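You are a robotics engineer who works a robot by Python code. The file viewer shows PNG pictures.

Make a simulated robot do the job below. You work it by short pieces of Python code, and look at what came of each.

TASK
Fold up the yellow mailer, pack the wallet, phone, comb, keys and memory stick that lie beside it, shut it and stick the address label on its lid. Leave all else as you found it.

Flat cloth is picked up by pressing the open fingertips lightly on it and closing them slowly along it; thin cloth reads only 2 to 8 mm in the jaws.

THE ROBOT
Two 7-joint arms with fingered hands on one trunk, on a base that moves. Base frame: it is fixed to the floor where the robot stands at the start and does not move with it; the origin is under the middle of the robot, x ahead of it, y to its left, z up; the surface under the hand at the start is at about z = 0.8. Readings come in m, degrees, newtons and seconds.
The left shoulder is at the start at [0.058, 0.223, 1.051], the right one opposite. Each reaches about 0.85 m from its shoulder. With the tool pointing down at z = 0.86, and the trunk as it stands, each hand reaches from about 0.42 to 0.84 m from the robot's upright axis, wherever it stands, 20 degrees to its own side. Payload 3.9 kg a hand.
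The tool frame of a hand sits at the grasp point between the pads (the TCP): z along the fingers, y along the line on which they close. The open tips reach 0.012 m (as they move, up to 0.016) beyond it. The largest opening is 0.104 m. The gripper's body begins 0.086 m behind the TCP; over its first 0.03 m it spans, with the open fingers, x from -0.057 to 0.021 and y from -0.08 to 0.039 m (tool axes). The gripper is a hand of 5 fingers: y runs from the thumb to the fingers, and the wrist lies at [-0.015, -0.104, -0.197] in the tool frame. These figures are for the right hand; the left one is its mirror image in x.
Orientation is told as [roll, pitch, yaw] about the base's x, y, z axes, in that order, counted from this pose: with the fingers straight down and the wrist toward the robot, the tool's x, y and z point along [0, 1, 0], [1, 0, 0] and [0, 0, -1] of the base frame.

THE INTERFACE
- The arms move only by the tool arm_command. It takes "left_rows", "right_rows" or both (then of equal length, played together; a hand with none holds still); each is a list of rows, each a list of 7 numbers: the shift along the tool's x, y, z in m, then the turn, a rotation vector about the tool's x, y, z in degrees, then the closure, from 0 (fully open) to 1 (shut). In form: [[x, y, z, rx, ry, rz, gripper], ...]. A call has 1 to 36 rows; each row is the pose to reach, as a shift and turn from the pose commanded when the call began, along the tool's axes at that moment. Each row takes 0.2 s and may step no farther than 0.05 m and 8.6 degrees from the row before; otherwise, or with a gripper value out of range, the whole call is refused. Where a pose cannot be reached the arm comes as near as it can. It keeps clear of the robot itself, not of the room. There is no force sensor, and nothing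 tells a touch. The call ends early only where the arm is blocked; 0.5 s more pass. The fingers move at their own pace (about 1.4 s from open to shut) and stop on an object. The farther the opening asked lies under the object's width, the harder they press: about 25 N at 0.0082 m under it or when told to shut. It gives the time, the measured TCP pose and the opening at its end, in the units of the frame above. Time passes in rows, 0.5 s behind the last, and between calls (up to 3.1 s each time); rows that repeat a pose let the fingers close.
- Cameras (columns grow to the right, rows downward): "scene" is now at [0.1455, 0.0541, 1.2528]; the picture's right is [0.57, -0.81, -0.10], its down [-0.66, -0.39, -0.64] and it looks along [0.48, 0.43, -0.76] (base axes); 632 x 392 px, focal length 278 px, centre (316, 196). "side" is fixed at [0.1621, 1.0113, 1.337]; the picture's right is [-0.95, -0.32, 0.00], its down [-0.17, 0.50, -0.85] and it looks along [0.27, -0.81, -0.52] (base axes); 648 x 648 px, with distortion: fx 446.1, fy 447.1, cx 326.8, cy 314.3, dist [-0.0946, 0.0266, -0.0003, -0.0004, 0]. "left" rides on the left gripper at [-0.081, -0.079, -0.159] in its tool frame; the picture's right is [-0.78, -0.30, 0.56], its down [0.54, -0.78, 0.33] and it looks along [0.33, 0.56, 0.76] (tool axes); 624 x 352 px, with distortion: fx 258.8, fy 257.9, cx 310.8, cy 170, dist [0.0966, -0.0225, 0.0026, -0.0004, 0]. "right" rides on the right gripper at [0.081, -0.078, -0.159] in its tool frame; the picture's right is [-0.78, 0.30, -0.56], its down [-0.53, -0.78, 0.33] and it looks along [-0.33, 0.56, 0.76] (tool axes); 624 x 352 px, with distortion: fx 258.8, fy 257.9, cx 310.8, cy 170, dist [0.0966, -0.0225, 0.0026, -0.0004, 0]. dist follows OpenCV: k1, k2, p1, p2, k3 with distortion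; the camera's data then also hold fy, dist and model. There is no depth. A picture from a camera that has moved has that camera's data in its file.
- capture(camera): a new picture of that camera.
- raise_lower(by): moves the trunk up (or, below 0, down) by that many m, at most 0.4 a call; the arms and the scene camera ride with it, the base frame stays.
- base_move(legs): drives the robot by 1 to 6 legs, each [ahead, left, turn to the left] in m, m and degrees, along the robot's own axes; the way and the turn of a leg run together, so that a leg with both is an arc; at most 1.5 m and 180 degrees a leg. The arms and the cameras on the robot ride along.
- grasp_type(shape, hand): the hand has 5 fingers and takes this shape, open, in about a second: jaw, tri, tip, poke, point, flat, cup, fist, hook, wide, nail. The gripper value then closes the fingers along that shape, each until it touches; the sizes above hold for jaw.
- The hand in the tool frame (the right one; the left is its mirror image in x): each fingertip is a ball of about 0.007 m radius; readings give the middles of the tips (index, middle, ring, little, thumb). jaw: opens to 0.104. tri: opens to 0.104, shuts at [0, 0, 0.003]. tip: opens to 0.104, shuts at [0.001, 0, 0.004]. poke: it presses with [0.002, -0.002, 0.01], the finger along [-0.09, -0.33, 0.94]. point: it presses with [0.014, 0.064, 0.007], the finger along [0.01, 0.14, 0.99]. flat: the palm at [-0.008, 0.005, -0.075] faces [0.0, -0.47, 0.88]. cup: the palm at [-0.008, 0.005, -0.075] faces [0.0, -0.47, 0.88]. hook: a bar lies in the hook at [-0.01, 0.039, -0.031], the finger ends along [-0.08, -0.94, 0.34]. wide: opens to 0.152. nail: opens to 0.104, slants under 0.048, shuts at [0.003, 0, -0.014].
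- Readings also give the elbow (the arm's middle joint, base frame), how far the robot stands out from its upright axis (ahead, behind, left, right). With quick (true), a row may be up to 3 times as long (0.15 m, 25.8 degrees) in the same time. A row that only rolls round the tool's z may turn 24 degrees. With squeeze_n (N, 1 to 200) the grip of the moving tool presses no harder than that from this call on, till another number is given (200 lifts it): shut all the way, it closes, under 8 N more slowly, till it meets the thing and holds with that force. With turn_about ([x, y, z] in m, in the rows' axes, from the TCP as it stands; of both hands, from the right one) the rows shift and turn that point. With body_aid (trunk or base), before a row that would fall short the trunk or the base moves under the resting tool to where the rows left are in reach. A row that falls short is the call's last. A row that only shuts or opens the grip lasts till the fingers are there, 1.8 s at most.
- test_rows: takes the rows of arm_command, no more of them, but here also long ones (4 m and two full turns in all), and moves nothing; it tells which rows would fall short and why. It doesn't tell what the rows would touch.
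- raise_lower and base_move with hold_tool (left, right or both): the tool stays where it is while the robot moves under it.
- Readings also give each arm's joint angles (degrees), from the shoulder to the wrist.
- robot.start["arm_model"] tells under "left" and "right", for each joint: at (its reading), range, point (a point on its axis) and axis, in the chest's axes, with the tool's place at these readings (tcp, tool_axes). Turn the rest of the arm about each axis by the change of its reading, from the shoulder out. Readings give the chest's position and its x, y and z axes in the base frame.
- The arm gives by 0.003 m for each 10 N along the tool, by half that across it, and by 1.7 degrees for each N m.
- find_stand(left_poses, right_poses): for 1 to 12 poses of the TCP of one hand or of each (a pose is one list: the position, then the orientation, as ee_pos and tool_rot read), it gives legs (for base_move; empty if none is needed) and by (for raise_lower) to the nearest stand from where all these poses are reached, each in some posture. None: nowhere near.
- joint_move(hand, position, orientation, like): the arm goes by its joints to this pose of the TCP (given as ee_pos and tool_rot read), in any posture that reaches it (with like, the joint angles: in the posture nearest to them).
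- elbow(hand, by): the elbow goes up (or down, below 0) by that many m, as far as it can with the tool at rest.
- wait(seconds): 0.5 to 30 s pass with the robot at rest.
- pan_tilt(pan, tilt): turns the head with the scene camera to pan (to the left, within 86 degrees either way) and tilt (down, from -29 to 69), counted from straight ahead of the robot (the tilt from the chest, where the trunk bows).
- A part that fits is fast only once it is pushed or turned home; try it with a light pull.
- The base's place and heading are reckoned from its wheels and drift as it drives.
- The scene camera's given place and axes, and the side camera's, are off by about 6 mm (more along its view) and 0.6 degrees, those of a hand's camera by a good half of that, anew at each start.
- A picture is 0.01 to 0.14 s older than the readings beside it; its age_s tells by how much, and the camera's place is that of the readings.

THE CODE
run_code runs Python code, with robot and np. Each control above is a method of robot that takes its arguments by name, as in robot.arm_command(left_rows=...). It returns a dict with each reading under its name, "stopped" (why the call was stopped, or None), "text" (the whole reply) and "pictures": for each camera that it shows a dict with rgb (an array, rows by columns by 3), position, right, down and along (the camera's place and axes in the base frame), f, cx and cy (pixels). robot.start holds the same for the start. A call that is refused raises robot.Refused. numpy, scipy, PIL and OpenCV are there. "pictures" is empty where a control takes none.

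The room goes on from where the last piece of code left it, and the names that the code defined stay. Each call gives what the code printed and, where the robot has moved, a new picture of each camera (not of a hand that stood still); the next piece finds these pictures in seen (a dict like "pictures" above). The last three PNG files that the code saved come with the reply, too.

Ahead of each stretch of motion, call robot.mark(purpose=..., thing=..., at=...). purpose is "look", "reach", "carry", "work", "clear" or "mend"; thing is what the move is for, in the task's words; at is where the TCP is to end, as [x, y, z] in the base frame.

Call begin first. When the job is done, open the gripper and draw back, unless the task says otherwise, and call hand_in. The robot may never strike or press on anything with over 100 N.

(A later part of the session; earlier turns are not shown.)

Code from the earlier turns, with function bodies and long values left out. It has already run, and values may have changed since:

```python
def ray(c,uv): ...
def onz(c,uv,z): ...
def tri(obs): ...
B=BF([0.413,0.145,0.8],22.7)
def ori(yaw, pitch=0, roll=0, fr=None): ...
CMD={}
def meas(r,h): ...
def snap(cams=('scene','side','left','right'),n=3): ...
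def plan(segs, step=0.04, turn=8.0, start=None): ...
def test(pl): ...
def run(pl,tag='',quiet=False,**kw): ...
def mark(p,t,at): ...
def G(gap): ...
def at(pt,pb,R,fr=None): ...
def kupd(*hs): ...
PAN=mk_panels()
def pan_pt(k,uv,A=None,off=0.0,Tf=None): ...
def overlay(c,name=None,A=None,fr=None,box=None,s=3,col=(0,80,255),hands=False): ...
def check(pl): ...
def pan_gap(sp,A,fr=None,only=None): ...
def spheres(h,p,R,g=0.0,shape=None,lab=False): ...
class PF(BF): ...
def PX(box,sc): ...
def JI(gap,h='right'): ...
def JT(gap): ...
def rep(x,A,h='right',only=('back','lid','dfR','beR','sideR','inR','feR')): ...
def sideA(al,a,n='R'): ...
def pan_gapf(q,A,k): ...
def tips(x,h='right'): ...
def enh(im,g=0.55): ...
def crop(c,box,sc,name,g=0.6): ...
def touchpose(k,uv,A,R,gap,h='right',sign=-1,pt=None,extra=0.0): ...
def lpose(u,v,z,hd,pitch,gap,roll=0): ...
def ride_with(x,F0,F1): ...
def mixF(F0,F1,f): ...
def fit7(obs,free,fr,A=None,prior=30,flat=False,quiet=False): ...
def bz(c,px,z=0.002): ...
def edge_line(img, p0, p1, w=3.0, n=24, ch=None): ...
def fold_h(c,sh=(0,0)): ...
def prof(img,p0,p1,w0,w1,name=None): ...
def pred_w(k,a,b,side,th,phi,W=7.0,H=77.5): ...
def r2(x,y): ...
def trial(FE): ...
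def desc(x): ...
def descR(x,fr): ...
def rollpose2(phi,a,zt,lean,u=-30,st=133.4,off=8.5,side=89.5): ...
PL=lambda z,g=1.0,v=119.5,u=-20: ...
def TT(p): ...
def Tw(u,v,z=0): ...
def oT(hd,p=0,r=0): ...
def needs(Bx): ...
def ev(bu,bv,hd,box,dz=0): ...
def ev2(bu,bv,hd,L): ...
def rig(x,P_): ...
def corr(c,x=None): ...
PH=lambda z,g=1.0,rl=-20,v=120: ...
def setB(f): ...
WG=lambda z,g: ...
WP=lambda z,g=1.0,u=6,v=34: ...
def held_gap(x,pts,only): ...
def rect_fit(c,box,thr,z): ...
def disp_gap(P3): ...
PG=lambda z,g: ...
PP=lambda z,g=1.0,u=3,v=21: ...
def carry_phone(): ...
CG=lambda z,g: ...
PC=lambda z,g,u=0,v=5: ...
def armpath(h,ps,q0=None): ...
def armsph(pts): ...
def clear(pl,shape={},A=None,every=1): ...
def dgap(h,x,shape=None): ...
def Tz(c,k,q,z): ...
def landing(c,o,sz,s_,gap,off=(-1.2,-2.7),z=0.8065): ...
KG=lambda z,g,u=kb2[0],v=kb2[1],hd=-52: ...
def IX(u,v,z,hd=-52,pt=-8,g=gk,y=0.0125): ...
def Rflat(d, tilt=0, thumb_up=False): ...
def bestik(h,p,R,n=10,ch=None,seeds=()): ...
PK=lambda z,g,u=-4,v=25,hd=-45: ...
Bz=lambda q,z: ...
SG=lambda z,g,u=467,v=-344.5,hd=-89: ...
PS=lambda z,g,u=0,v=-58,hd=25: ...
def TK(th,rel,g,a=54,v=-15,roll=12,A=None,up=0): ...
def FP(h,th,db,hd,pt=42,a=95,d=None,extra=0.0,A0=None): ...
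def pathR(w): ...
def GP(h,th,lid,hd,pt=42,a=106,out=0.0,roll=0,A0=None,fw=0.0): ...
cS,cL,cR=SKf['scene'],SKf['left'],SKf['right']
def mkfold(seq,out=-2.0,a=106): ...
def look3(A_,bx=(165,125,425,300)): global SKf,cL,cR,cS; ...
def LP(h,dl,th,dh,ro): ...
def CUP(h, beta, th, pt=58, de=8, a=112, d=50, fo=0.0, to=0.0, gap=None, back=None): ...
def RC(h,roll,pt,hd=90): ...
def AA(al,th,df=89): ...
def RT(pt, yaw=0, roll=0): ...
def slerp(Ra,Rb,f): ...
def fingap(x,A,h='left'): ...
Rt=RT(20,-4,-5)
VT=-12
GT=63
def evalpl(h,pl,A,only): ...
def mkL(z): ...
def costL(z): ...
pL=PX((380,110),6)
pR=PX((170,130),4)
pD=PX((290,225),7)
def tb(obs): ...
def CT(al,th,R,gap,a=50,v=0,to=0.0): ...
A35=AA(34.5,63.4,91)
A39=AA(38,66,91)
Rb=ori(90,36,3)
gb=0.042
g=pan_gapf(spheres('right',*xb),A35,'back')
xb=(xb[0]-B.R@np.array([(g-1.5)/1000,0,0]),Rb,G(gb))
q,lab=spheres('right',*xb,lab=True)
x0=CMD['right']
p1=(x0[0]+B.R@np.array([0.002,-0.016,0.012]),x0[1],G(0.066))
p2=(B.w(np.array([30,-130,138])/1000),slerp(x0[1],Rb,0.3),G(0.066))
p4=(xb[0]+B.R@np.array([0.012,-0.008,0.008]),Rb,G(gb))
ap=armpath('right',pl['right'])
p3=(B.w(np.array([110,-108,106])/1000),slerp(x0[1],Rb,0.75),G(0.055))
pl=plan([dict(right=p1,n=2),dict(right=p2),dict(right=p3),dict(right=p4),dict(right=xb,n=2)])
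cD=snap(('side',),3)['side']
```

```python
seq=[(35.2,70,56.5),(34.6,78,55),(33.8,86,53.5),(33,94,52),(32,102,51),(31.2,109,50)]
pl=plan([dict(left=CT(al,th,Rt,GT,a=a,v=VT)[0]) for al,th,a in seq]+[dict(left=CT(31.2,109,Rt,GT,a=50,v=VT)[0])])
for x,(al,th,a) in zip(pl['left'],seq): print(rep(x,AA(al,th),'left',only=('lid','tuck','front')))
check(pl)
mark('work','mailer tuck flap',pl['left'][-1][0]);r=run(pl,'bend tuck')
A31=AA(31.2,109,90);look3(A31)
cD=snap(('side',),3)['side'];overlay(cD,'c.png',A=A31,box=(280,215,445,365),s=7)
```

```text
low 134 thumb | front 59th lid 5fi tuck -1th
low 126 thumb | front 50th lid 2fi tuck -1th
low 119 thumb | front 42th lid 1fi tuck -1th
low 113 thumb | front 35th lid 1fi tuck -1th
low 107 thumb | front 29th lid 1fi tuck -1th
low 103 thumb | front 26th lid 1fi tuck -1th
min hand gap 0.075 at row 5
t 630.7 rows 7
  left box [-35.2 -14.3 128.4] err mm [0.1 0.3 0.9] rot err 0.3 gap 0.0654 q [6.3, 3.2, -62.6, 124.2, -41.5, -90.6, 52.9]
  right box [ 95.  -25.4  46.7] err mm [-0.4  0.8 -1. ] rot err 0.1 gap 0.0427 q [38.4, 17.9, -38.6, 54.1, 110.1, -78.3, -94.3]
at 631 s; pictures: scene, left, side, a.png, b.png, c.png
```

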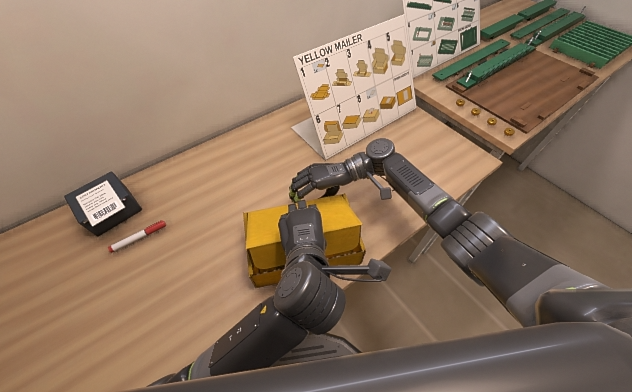

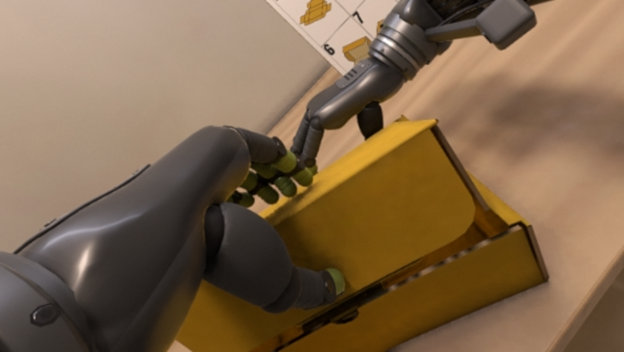

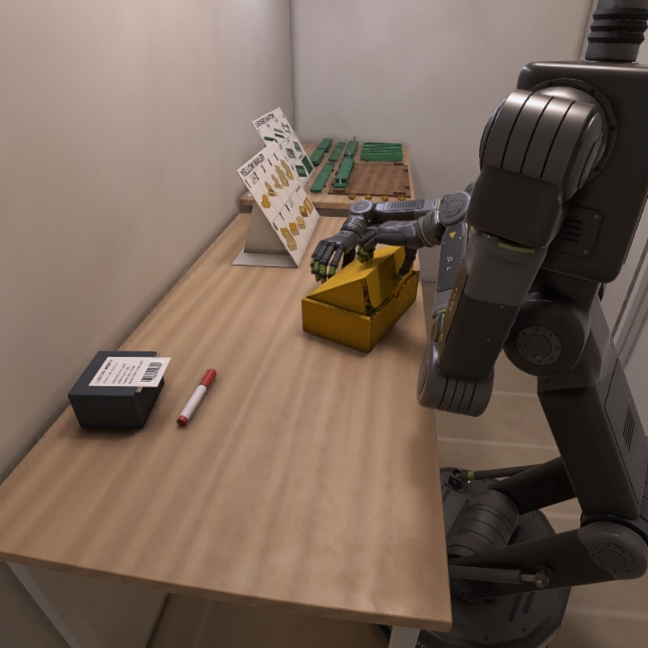

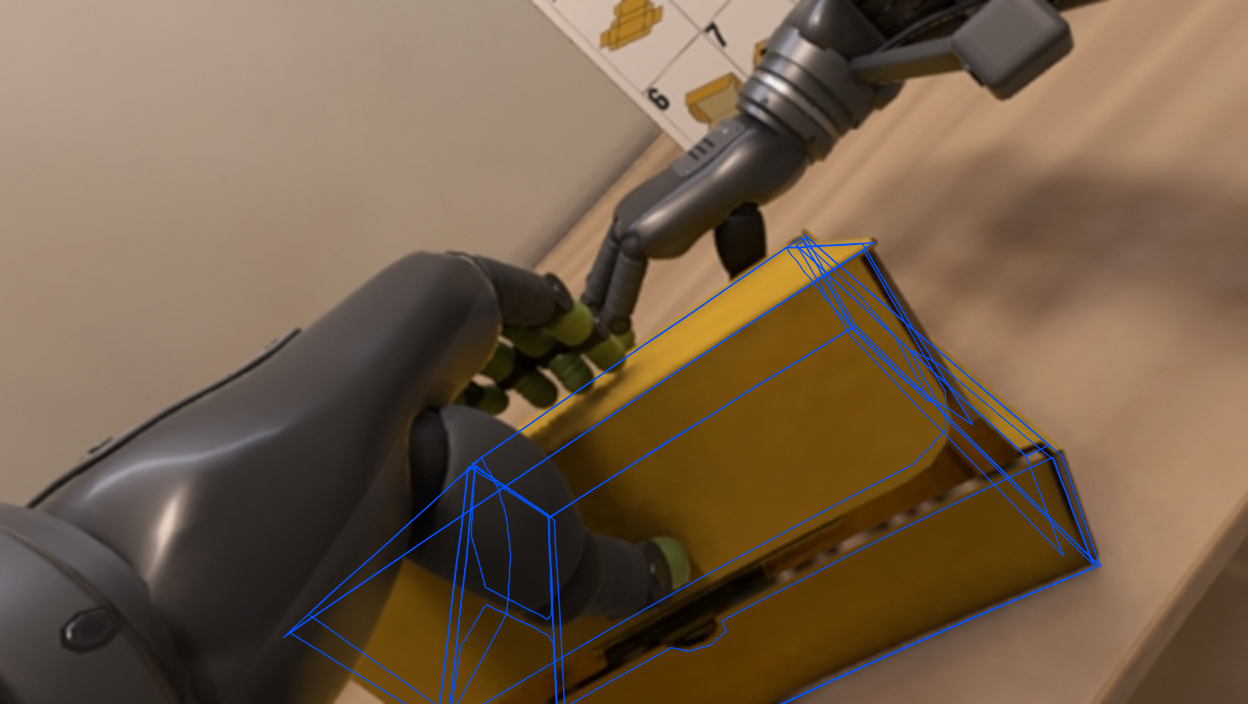

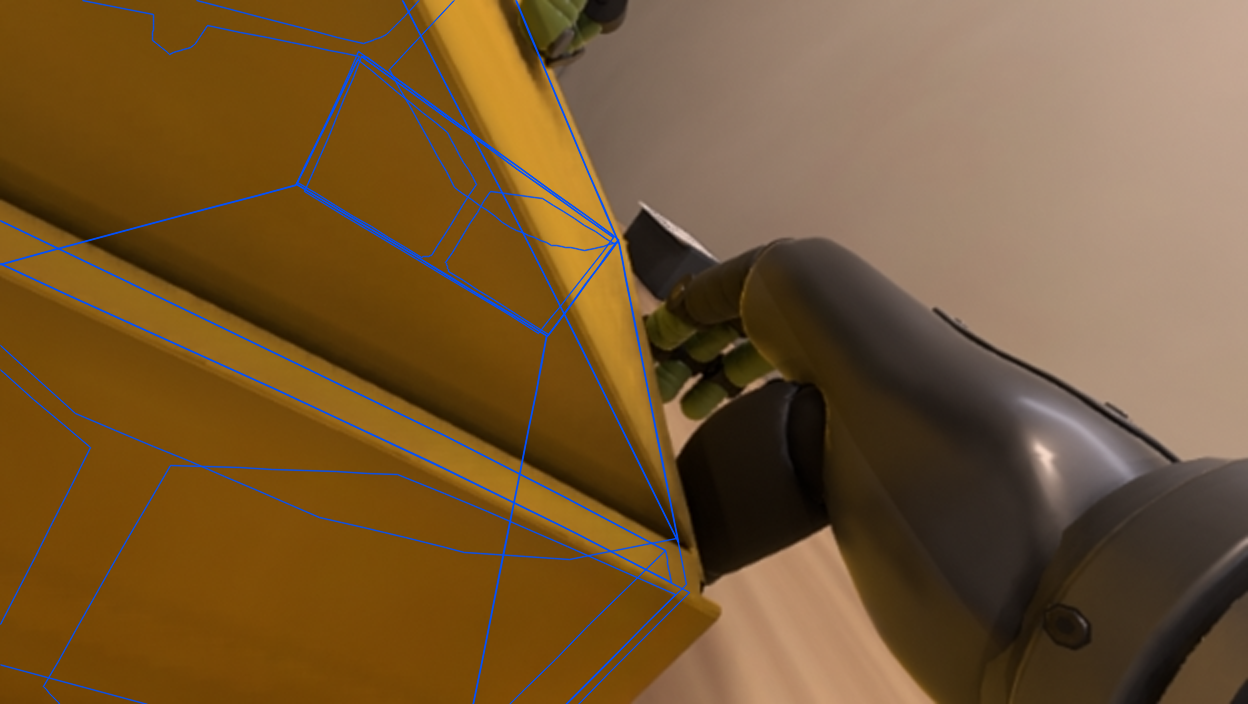

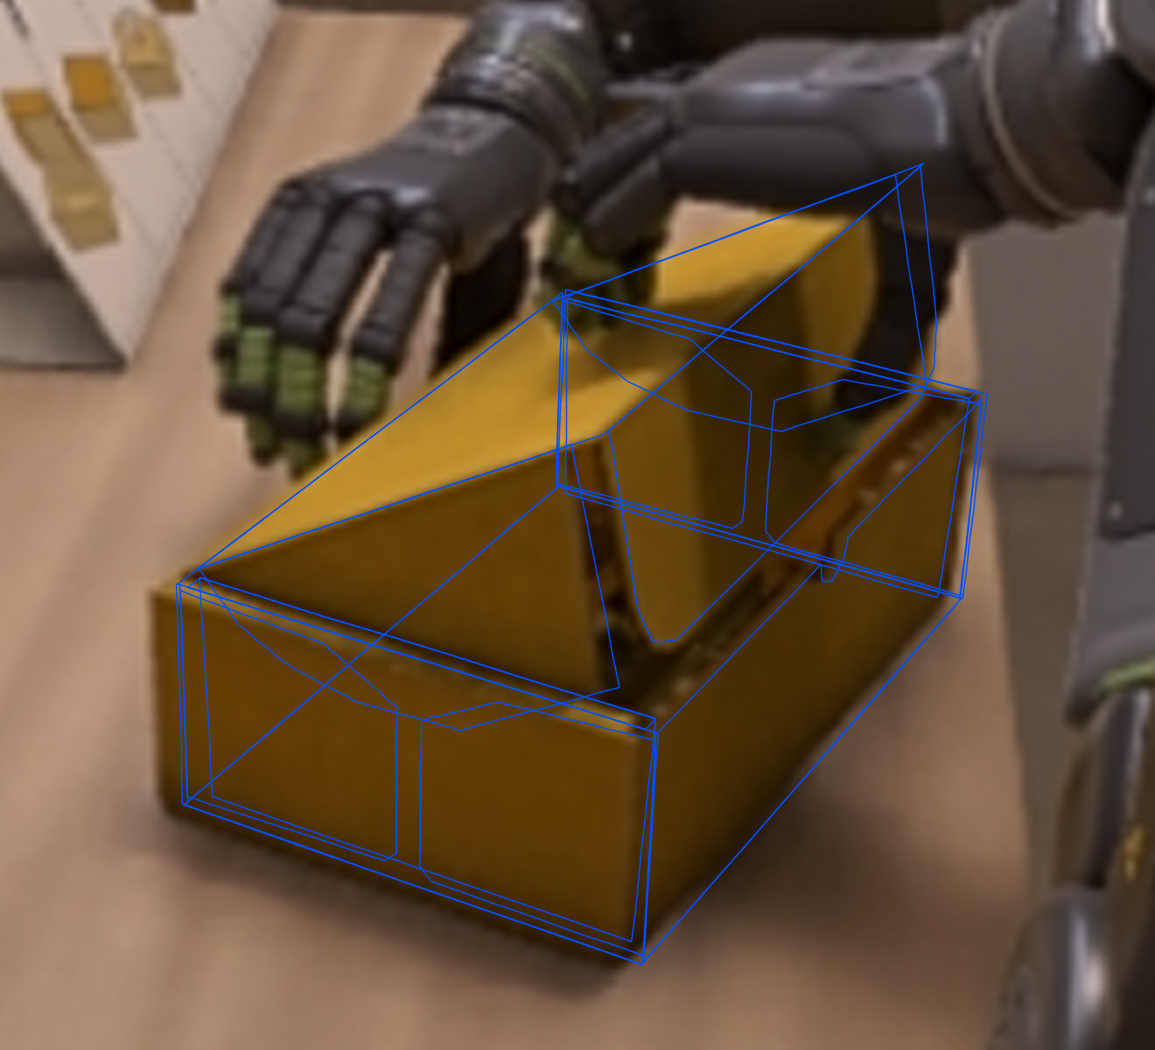

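```python
crop(cL,(380,105,560,300),6,'a.png');crop(cD,(290,235,430,360),8,'b.png')
```

```text
at 631 s; pictures: a.png, b.png
```

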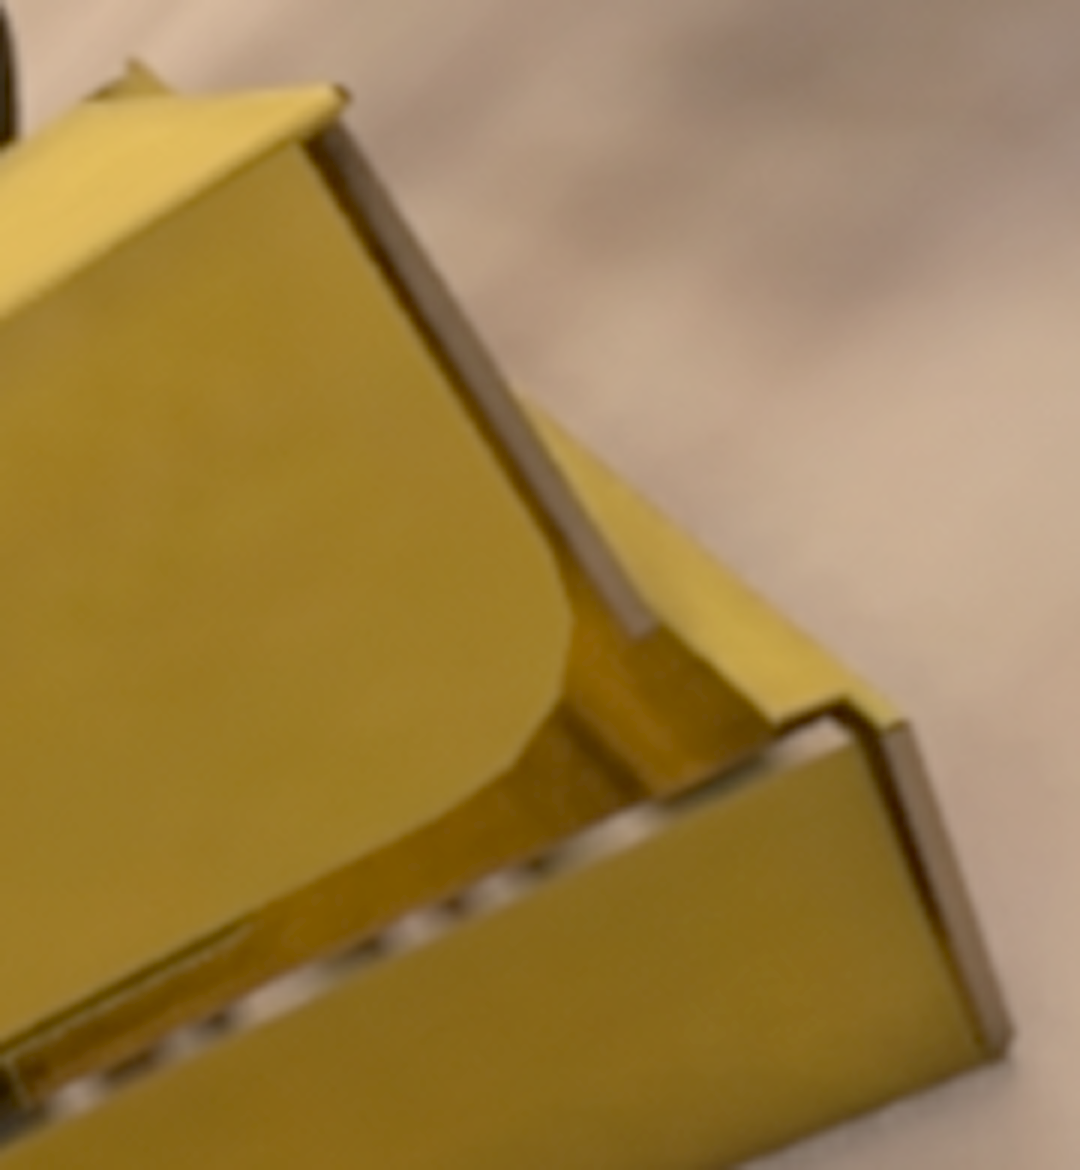

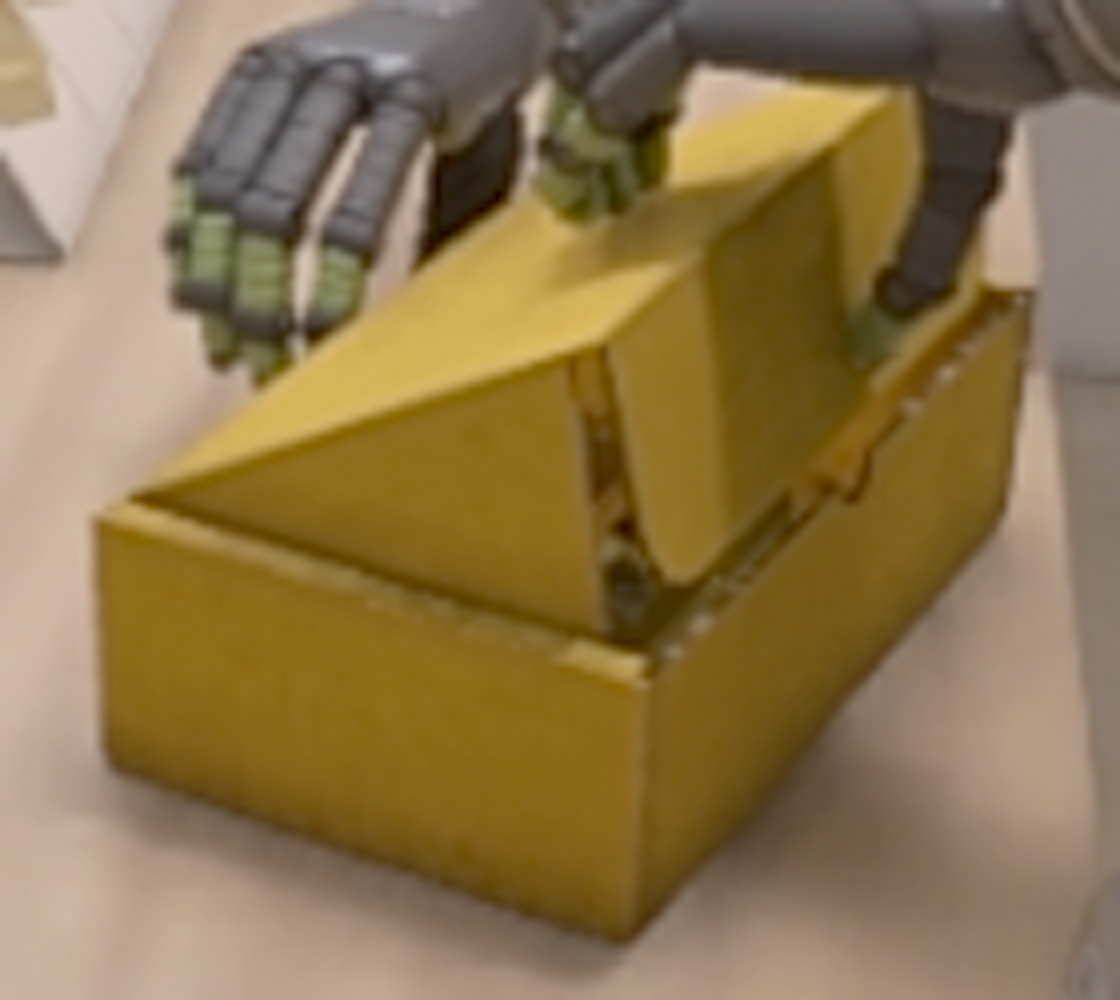

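```python
pL=PX((380,105),6);pD=PX((290,235),8)
def onv(c,px,v):
    c=corr(c);d=B.R.T@ray(c,px)[0];o=B.b(np.array(c['position']));t=(v/1000-o[1])/d[1];return ((o+t*d)*1000).round(1)
print('L crease',onv(cL,pL(297,145),-110),'tuck side',onv(cL,pL(552,550),-110),'corner',onv(cL,pL(560,705),-104),'bottom',onv(cL,pL(440,815),-91))
print('L wall inner',onv(cL,pL(830,718),-121.5),'outer',onv(cL,pL(853,745),-121.5),'side top',onv(cL,pL(905,728),-125),'bottom',onv(cL,pL(1010,1050),-125))
print('D crease',onv(cD,pD(607,340),110),'bottom',onv(cD,pD(690,580),93),'wall',onv(cD,pD(655,675),122),'side FL bottom',onv(cD,pD(628,942),125),'BL',onv(cD,pD(103,762),125))
print('model',(pan_pt('tuck',[[312,0],[365,0],[384,0]],A31,off=-1.5)*1000).round(1))
# line parallel to v seen in both cameras
def line2(pa,pb):
    o=[];
    for c,px in (pa,pb):
        c=corr(c);d=B.R.T@ray(c,px)[0];p=B.b(np.array(c['position']));n=np.array([d[2],-d[0]]);o.append((n,n@p[[0,2]]))
    return (np.linalg.solve([o[0][0],o[1][0]],[o[0][1],o[1][1]])*1000).round(1)
print(line2((cL,pL(10,1035)),(cD,pD(790,490))),line2((cL,pL(10,1150)),(cD,pD(790,548))))
```

```text
L crease [ -46.2 -110.   151.7] tuck side [ -60.8 -110.   101.9] corner [ -60.3 -104.    76.7] bottom [-16.4 -91.   -9.1]
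L wall inner [ -73.7 -121.5   76.5] outer [ -75.9 -121.5   74.5] side top [ -78.1 -125.    77.7] bottom [ -77.  -125.    -0.6]
D crease [-50.8 110.  156.1] bottom [-68.7  93.   87.4] wall [-74.1 122.   77.2] side FL bottom [-72.8 125.   -1.3] BL [ 87.3 125.   -2.5]
model [[-54.4   0.  159.4]
 [-65.6   0.  107.6]
 [-69.6   0.   89. ]]
[-71.4  88.4] [-76.   76.5]
at 631 s; pictures: none, as the robot has not moved
```

```python
setB(PF(B.c+B.R@np.array([0.0045,0,0]),B.R))
seq=[(30.3,108,50),(28.3,108.5,50),(25.5,108,50),(23,106.5,50)]
pl=plan([dict(left=CT(al,th,Rt,GT,a=a,v=VT)[0]) for al,th,a in seq])
print((B.b(CMD['left'][0])*1000).round(1))
for x,(al,th,a) in zip(pl['left'],seq): print((B.b(x[0])*1000).round(1),rep(x,AA(al,th),'left',only=('lid','tuck','front')))
mark('work','mailer lid',pl['left'][-1][0]);r=run(pl,'enter tuck')
A23=AA(23,105,90);look3(A23)
cD=snap(('side',),3)['side'];crop(cD,(290,235,430,360),8,'c.png')
```

```text
[-39.8 -14.6 127.5]
[-36.6 -14.6 125.4] low 101 thumb | front 23th lid 1fi tuck -1th
[-37.2 -14.6 119.9] low 96 thumb | front 18th lid -1fi tuck -1th
[-38.7 -14.6 112.6] low 88 thumb | front 10th lid -4fi tuck -1th
[-40.6 -14.6 106.1] low 82 thumb | front 4th lid -7fi tuck -1th
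t 631.9 rows 4
  left box [-41.9 -13.9 109.8] err mm [-1.3  0.6  3.7] rot err 0.6 gap 0.0644 q [4.8, 4.8, -63.2, 121.7, -43.1, -87.0, 56.1]
  right box [ 90.2 -25.2  46.7] err mm [-0.7  1.  -1. ] rot err 0.2 gap 0.0427 q [38.4, 17.9, -38.6, 54.0, 110.2, -78.4, -94.3]
at 632 s; pictures: scene, left, side, a.png, b.png, c.png
```

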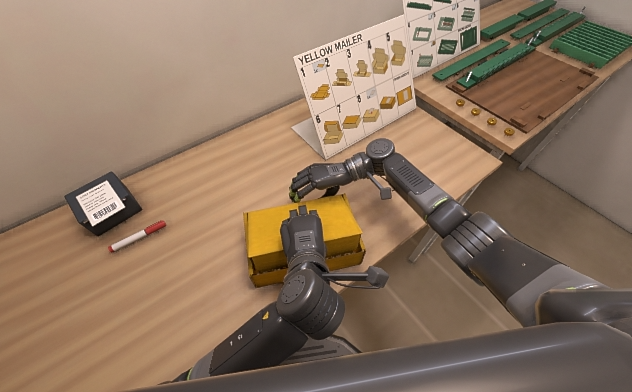

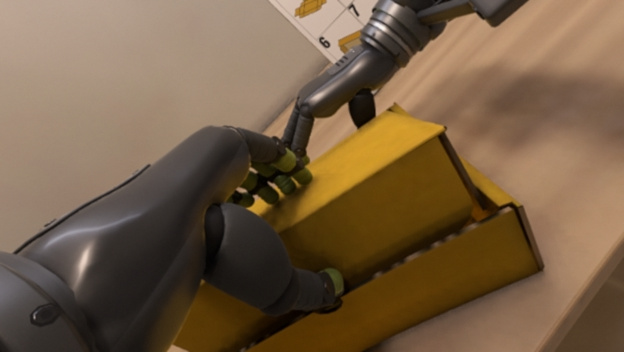

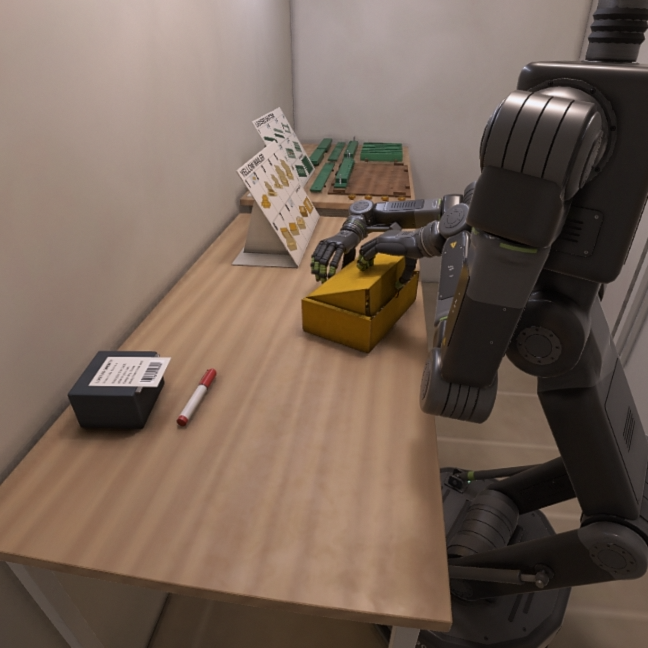

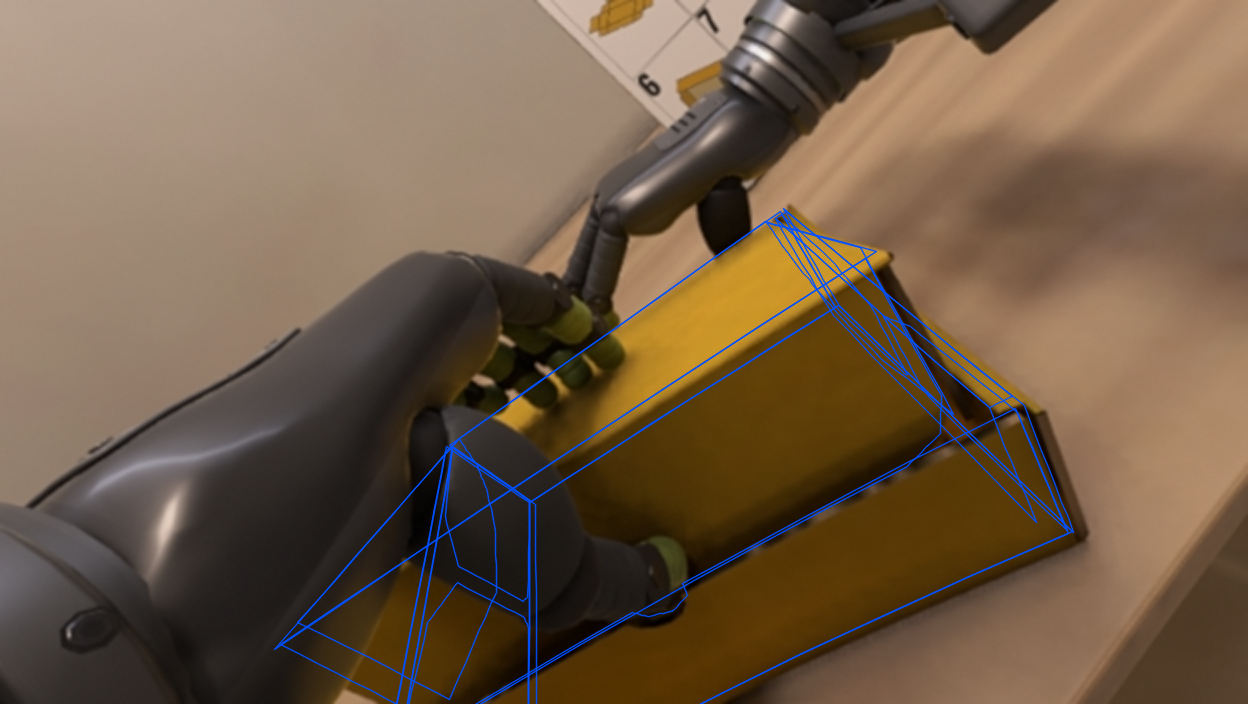

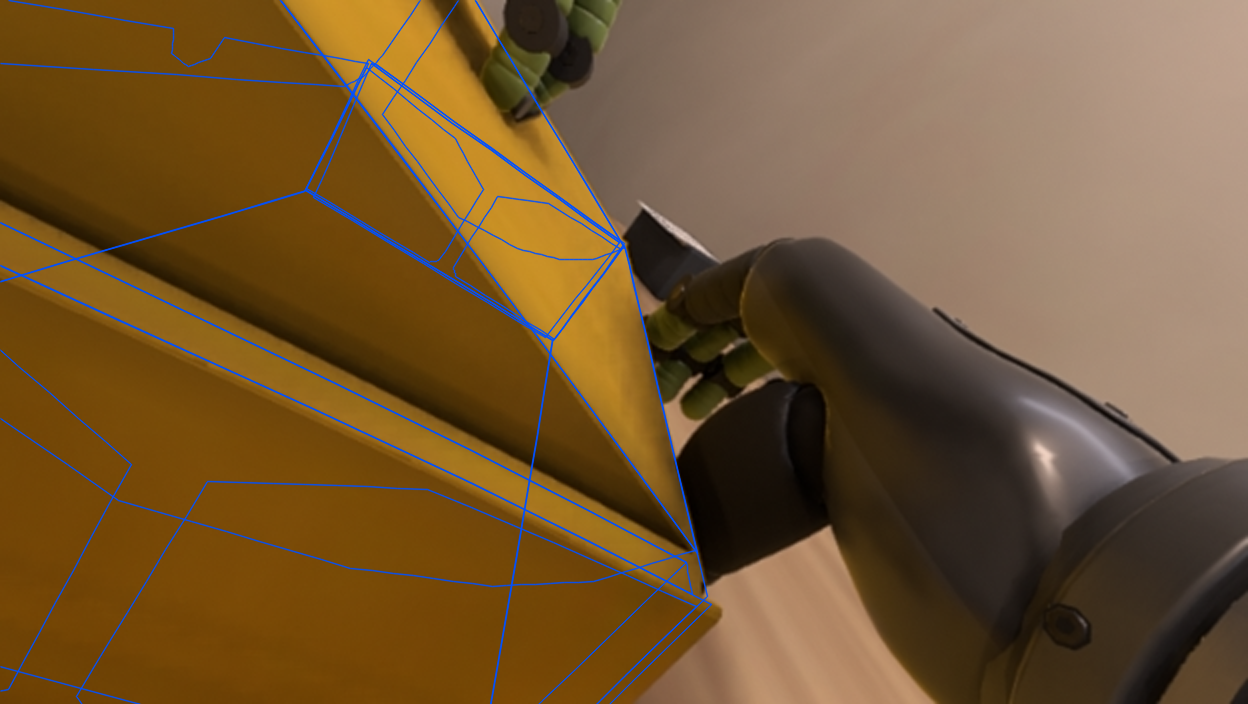

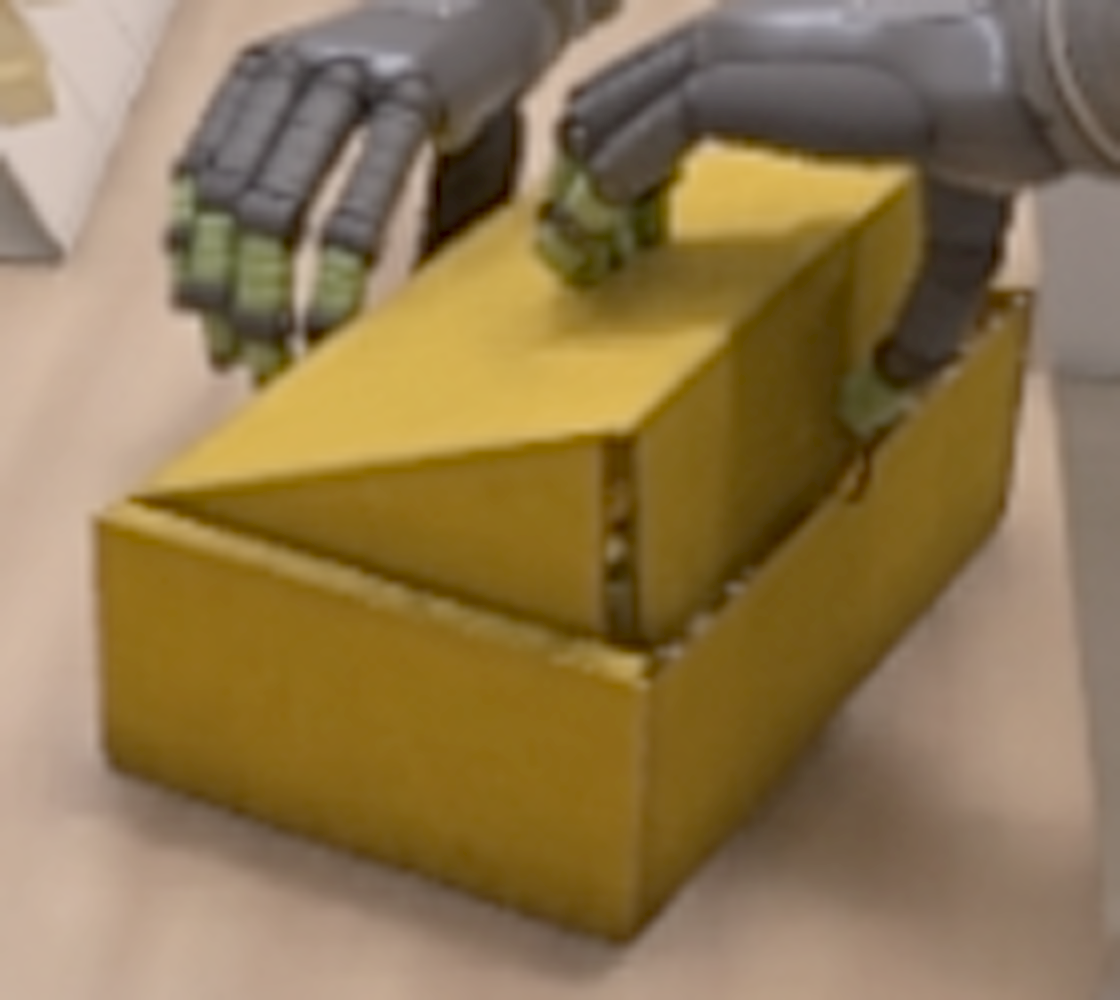

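```python
def LP(al,s=36,extra=0.0,v=-22):
    return touchpose('lid',[312-s,v],AA(al,95),Rt,GT,'left',-1,extra=extra)
x0=CMD['left']
segs=[dict(left=(x0[0]+B.R@np.array([-0.009,0,0.006]),Rt,x0[2])),dict(left=LP(21.5,s=38,extra=0.5))]+[dict(left=LP(al)) for al in (19,15,10.5,6)]
pl=plan(segs)
for x,al in zip(pl['left'],(22,21.5,19,15,10.5,6)): print((B.b(x[0])*1000).round(1),rep(x,AA(al,95),'left',only=('lid','tuck','front')))
xe=LP(-1.5);print(tips(xe,'left'),rep(xe,AA(-1.5,90),'left',only=('lid','tuck','front')))
t=test(dict(left=pl['left']+[xe]))
if 'short' not in t['text']:
    mark('work','mailer lid',xe[0]);r=run(pl,'press lid 1')
    e=B.R.T@(meas(r,'left')[0]-CMD['left'][0])*1000
    if e[2]<6: r=run(plan([dict(left=xe,n=3)]),'press lid 2')
    A0=AA(0,90,90);look3(A0);cD=snap(('side',),3)['side'];crop(cD,(290,235,430,360),8,'c.png')
```

```text
[-49.6 -14.6 112.1] low 88 thumb | front 11th lid -3fi tuck 0th
[-62.  -13.1 119.9] low 96 thumb | front 24th lid 1fi tuck 14th
[-66.2 -13.1 115.5] low 91 thumb | front 24th lid 0fi tuck 18th
[-69.2 -13.1 107.9] low 84 thumb | front 22th lid 0fi tuck 21th
[-72.  -13.1  99.2] low 75 thumb | front 21th lid 0fi tuck 24th
[-74.1 -13.1  90.2] low 66 thumb | front 23th lid 0fi tuck 26th
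(array([-40., -22.,  86.]), array([-112.,  -11.,   59.])) low 51 thumb | front 25th lid 0fi tuck 28th
TEST 7 every row is in reach
left fingertips at the last pose, as now bent (base frame): [[0.338, 0.142, 0.886], [0.344, 0.158, 0.885], [0.348, 0.174, 0.888], [0.351, 0.19, 0.899], [0.269, 0.168, 0.859]]
t 633.6 rows 6
  left box [-72.8 -12.5  92.9] err mm [1.3 0.6 2.7] rot err 0.4 gap 0.0623 q [1.1, 6.5, -67.2, 122.1, -47.5, -86.8, 59.6]
  right box [ 90.3 -25.1  46.3] err mm [-0.6  1.1 -1.4] rot err 0.2 gap 0.0427 q [38.2, 18.0, -38.6, 54.2, 110.1, -78.2, -94.3]
t 634.8 rows 3
  left box [-75.9 -11.7  76.5] err mm [0.1 1.4 1.5] rot err 0.4 gap 0.0616 q [0.1, 7.5, -67.4, 120.1, -48.4, -84.7, 62.1]
  right box [ 90.3 -25.   46.4] err mm [-0.7  1.2 -1.3] rot err 0.3 gap 0.0427 q [38.3, 18.0, -38.6, 54.2, 110.1, -78.2, -94.3]
at 635 s; pictures: scene, left, side, a.png, b.png, c.png
```

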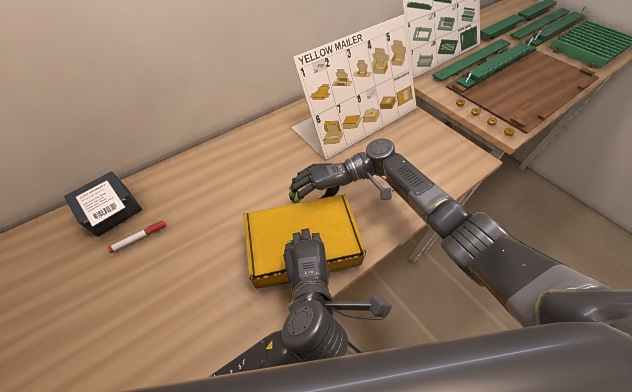

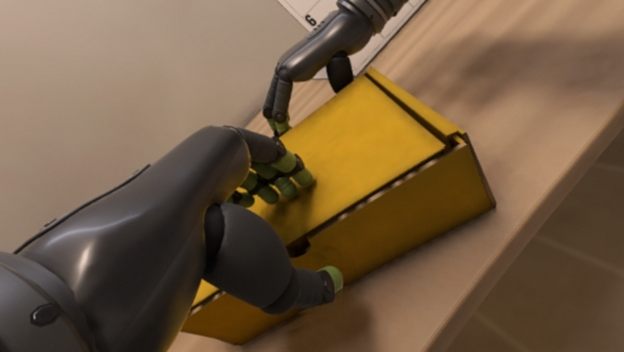

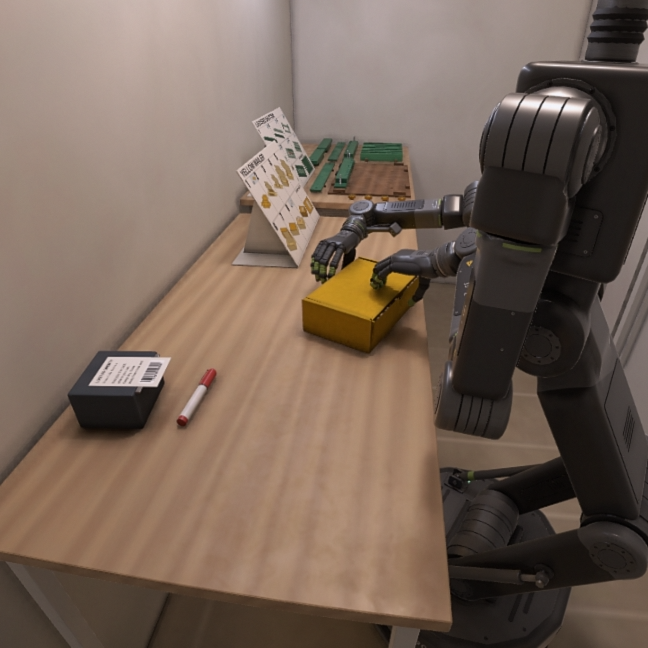

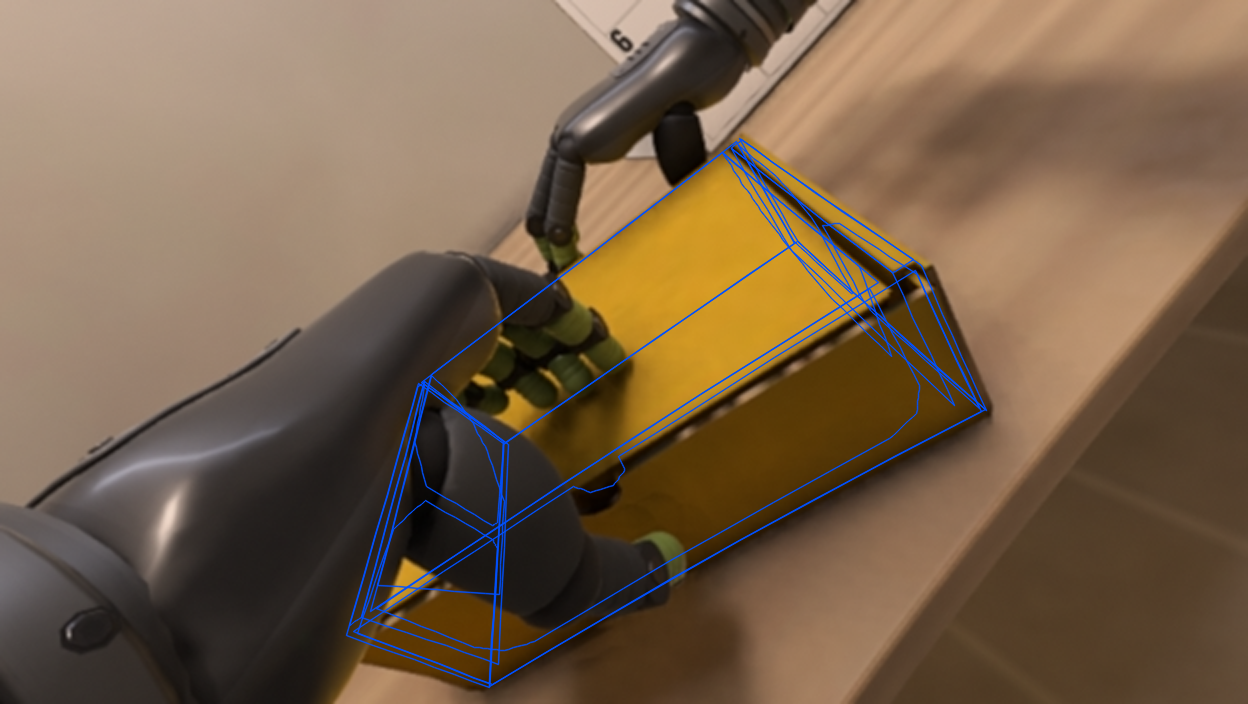

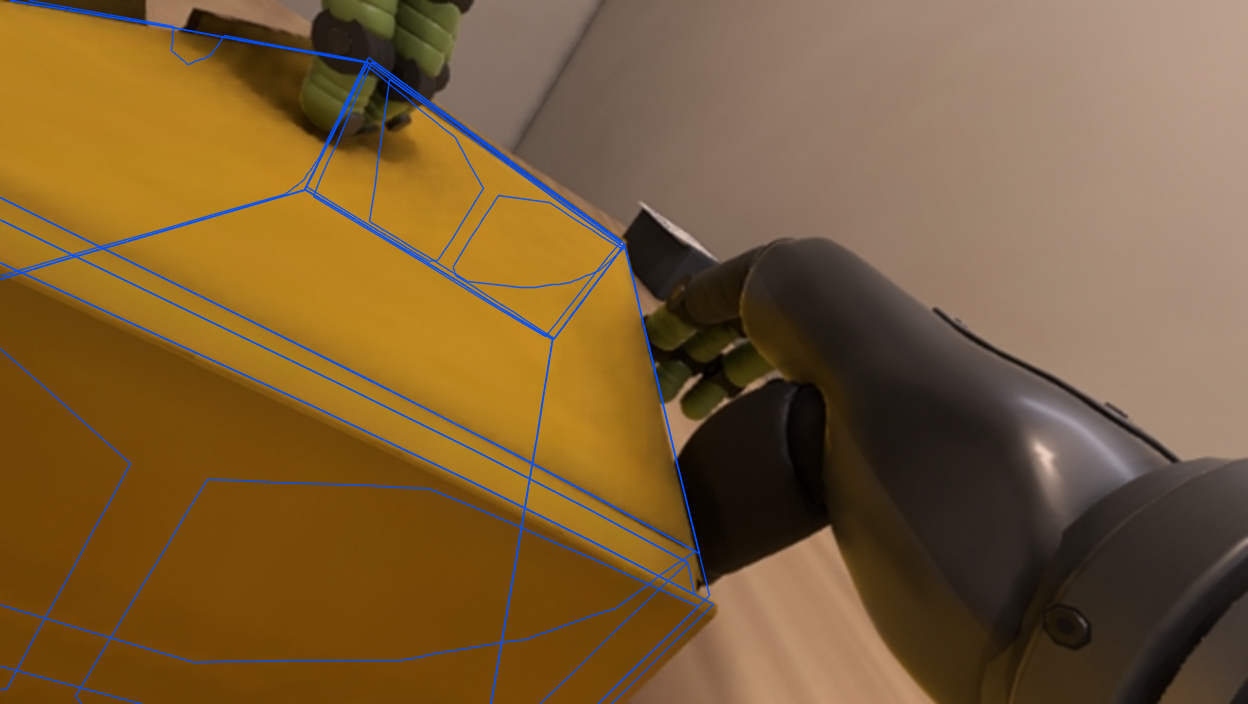

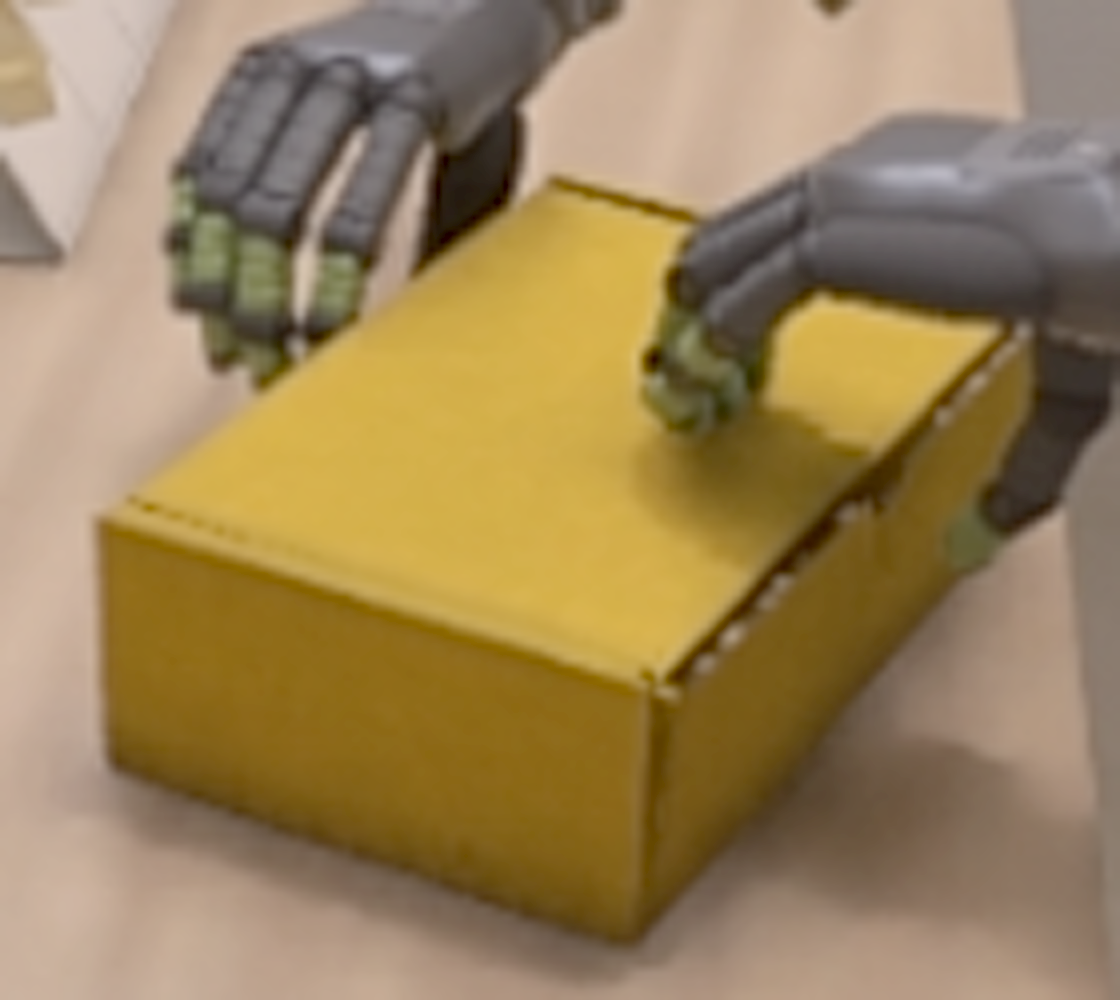

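```python
crop(cL,(400,100,520,230),8,'a.png');crop(cL,(160,215,340,352),6,'b.png');crop(cS,(235,185,380,300),8,'c.png')
```

```text
at 635 s; pictures: a.png, b.png, c.png
```

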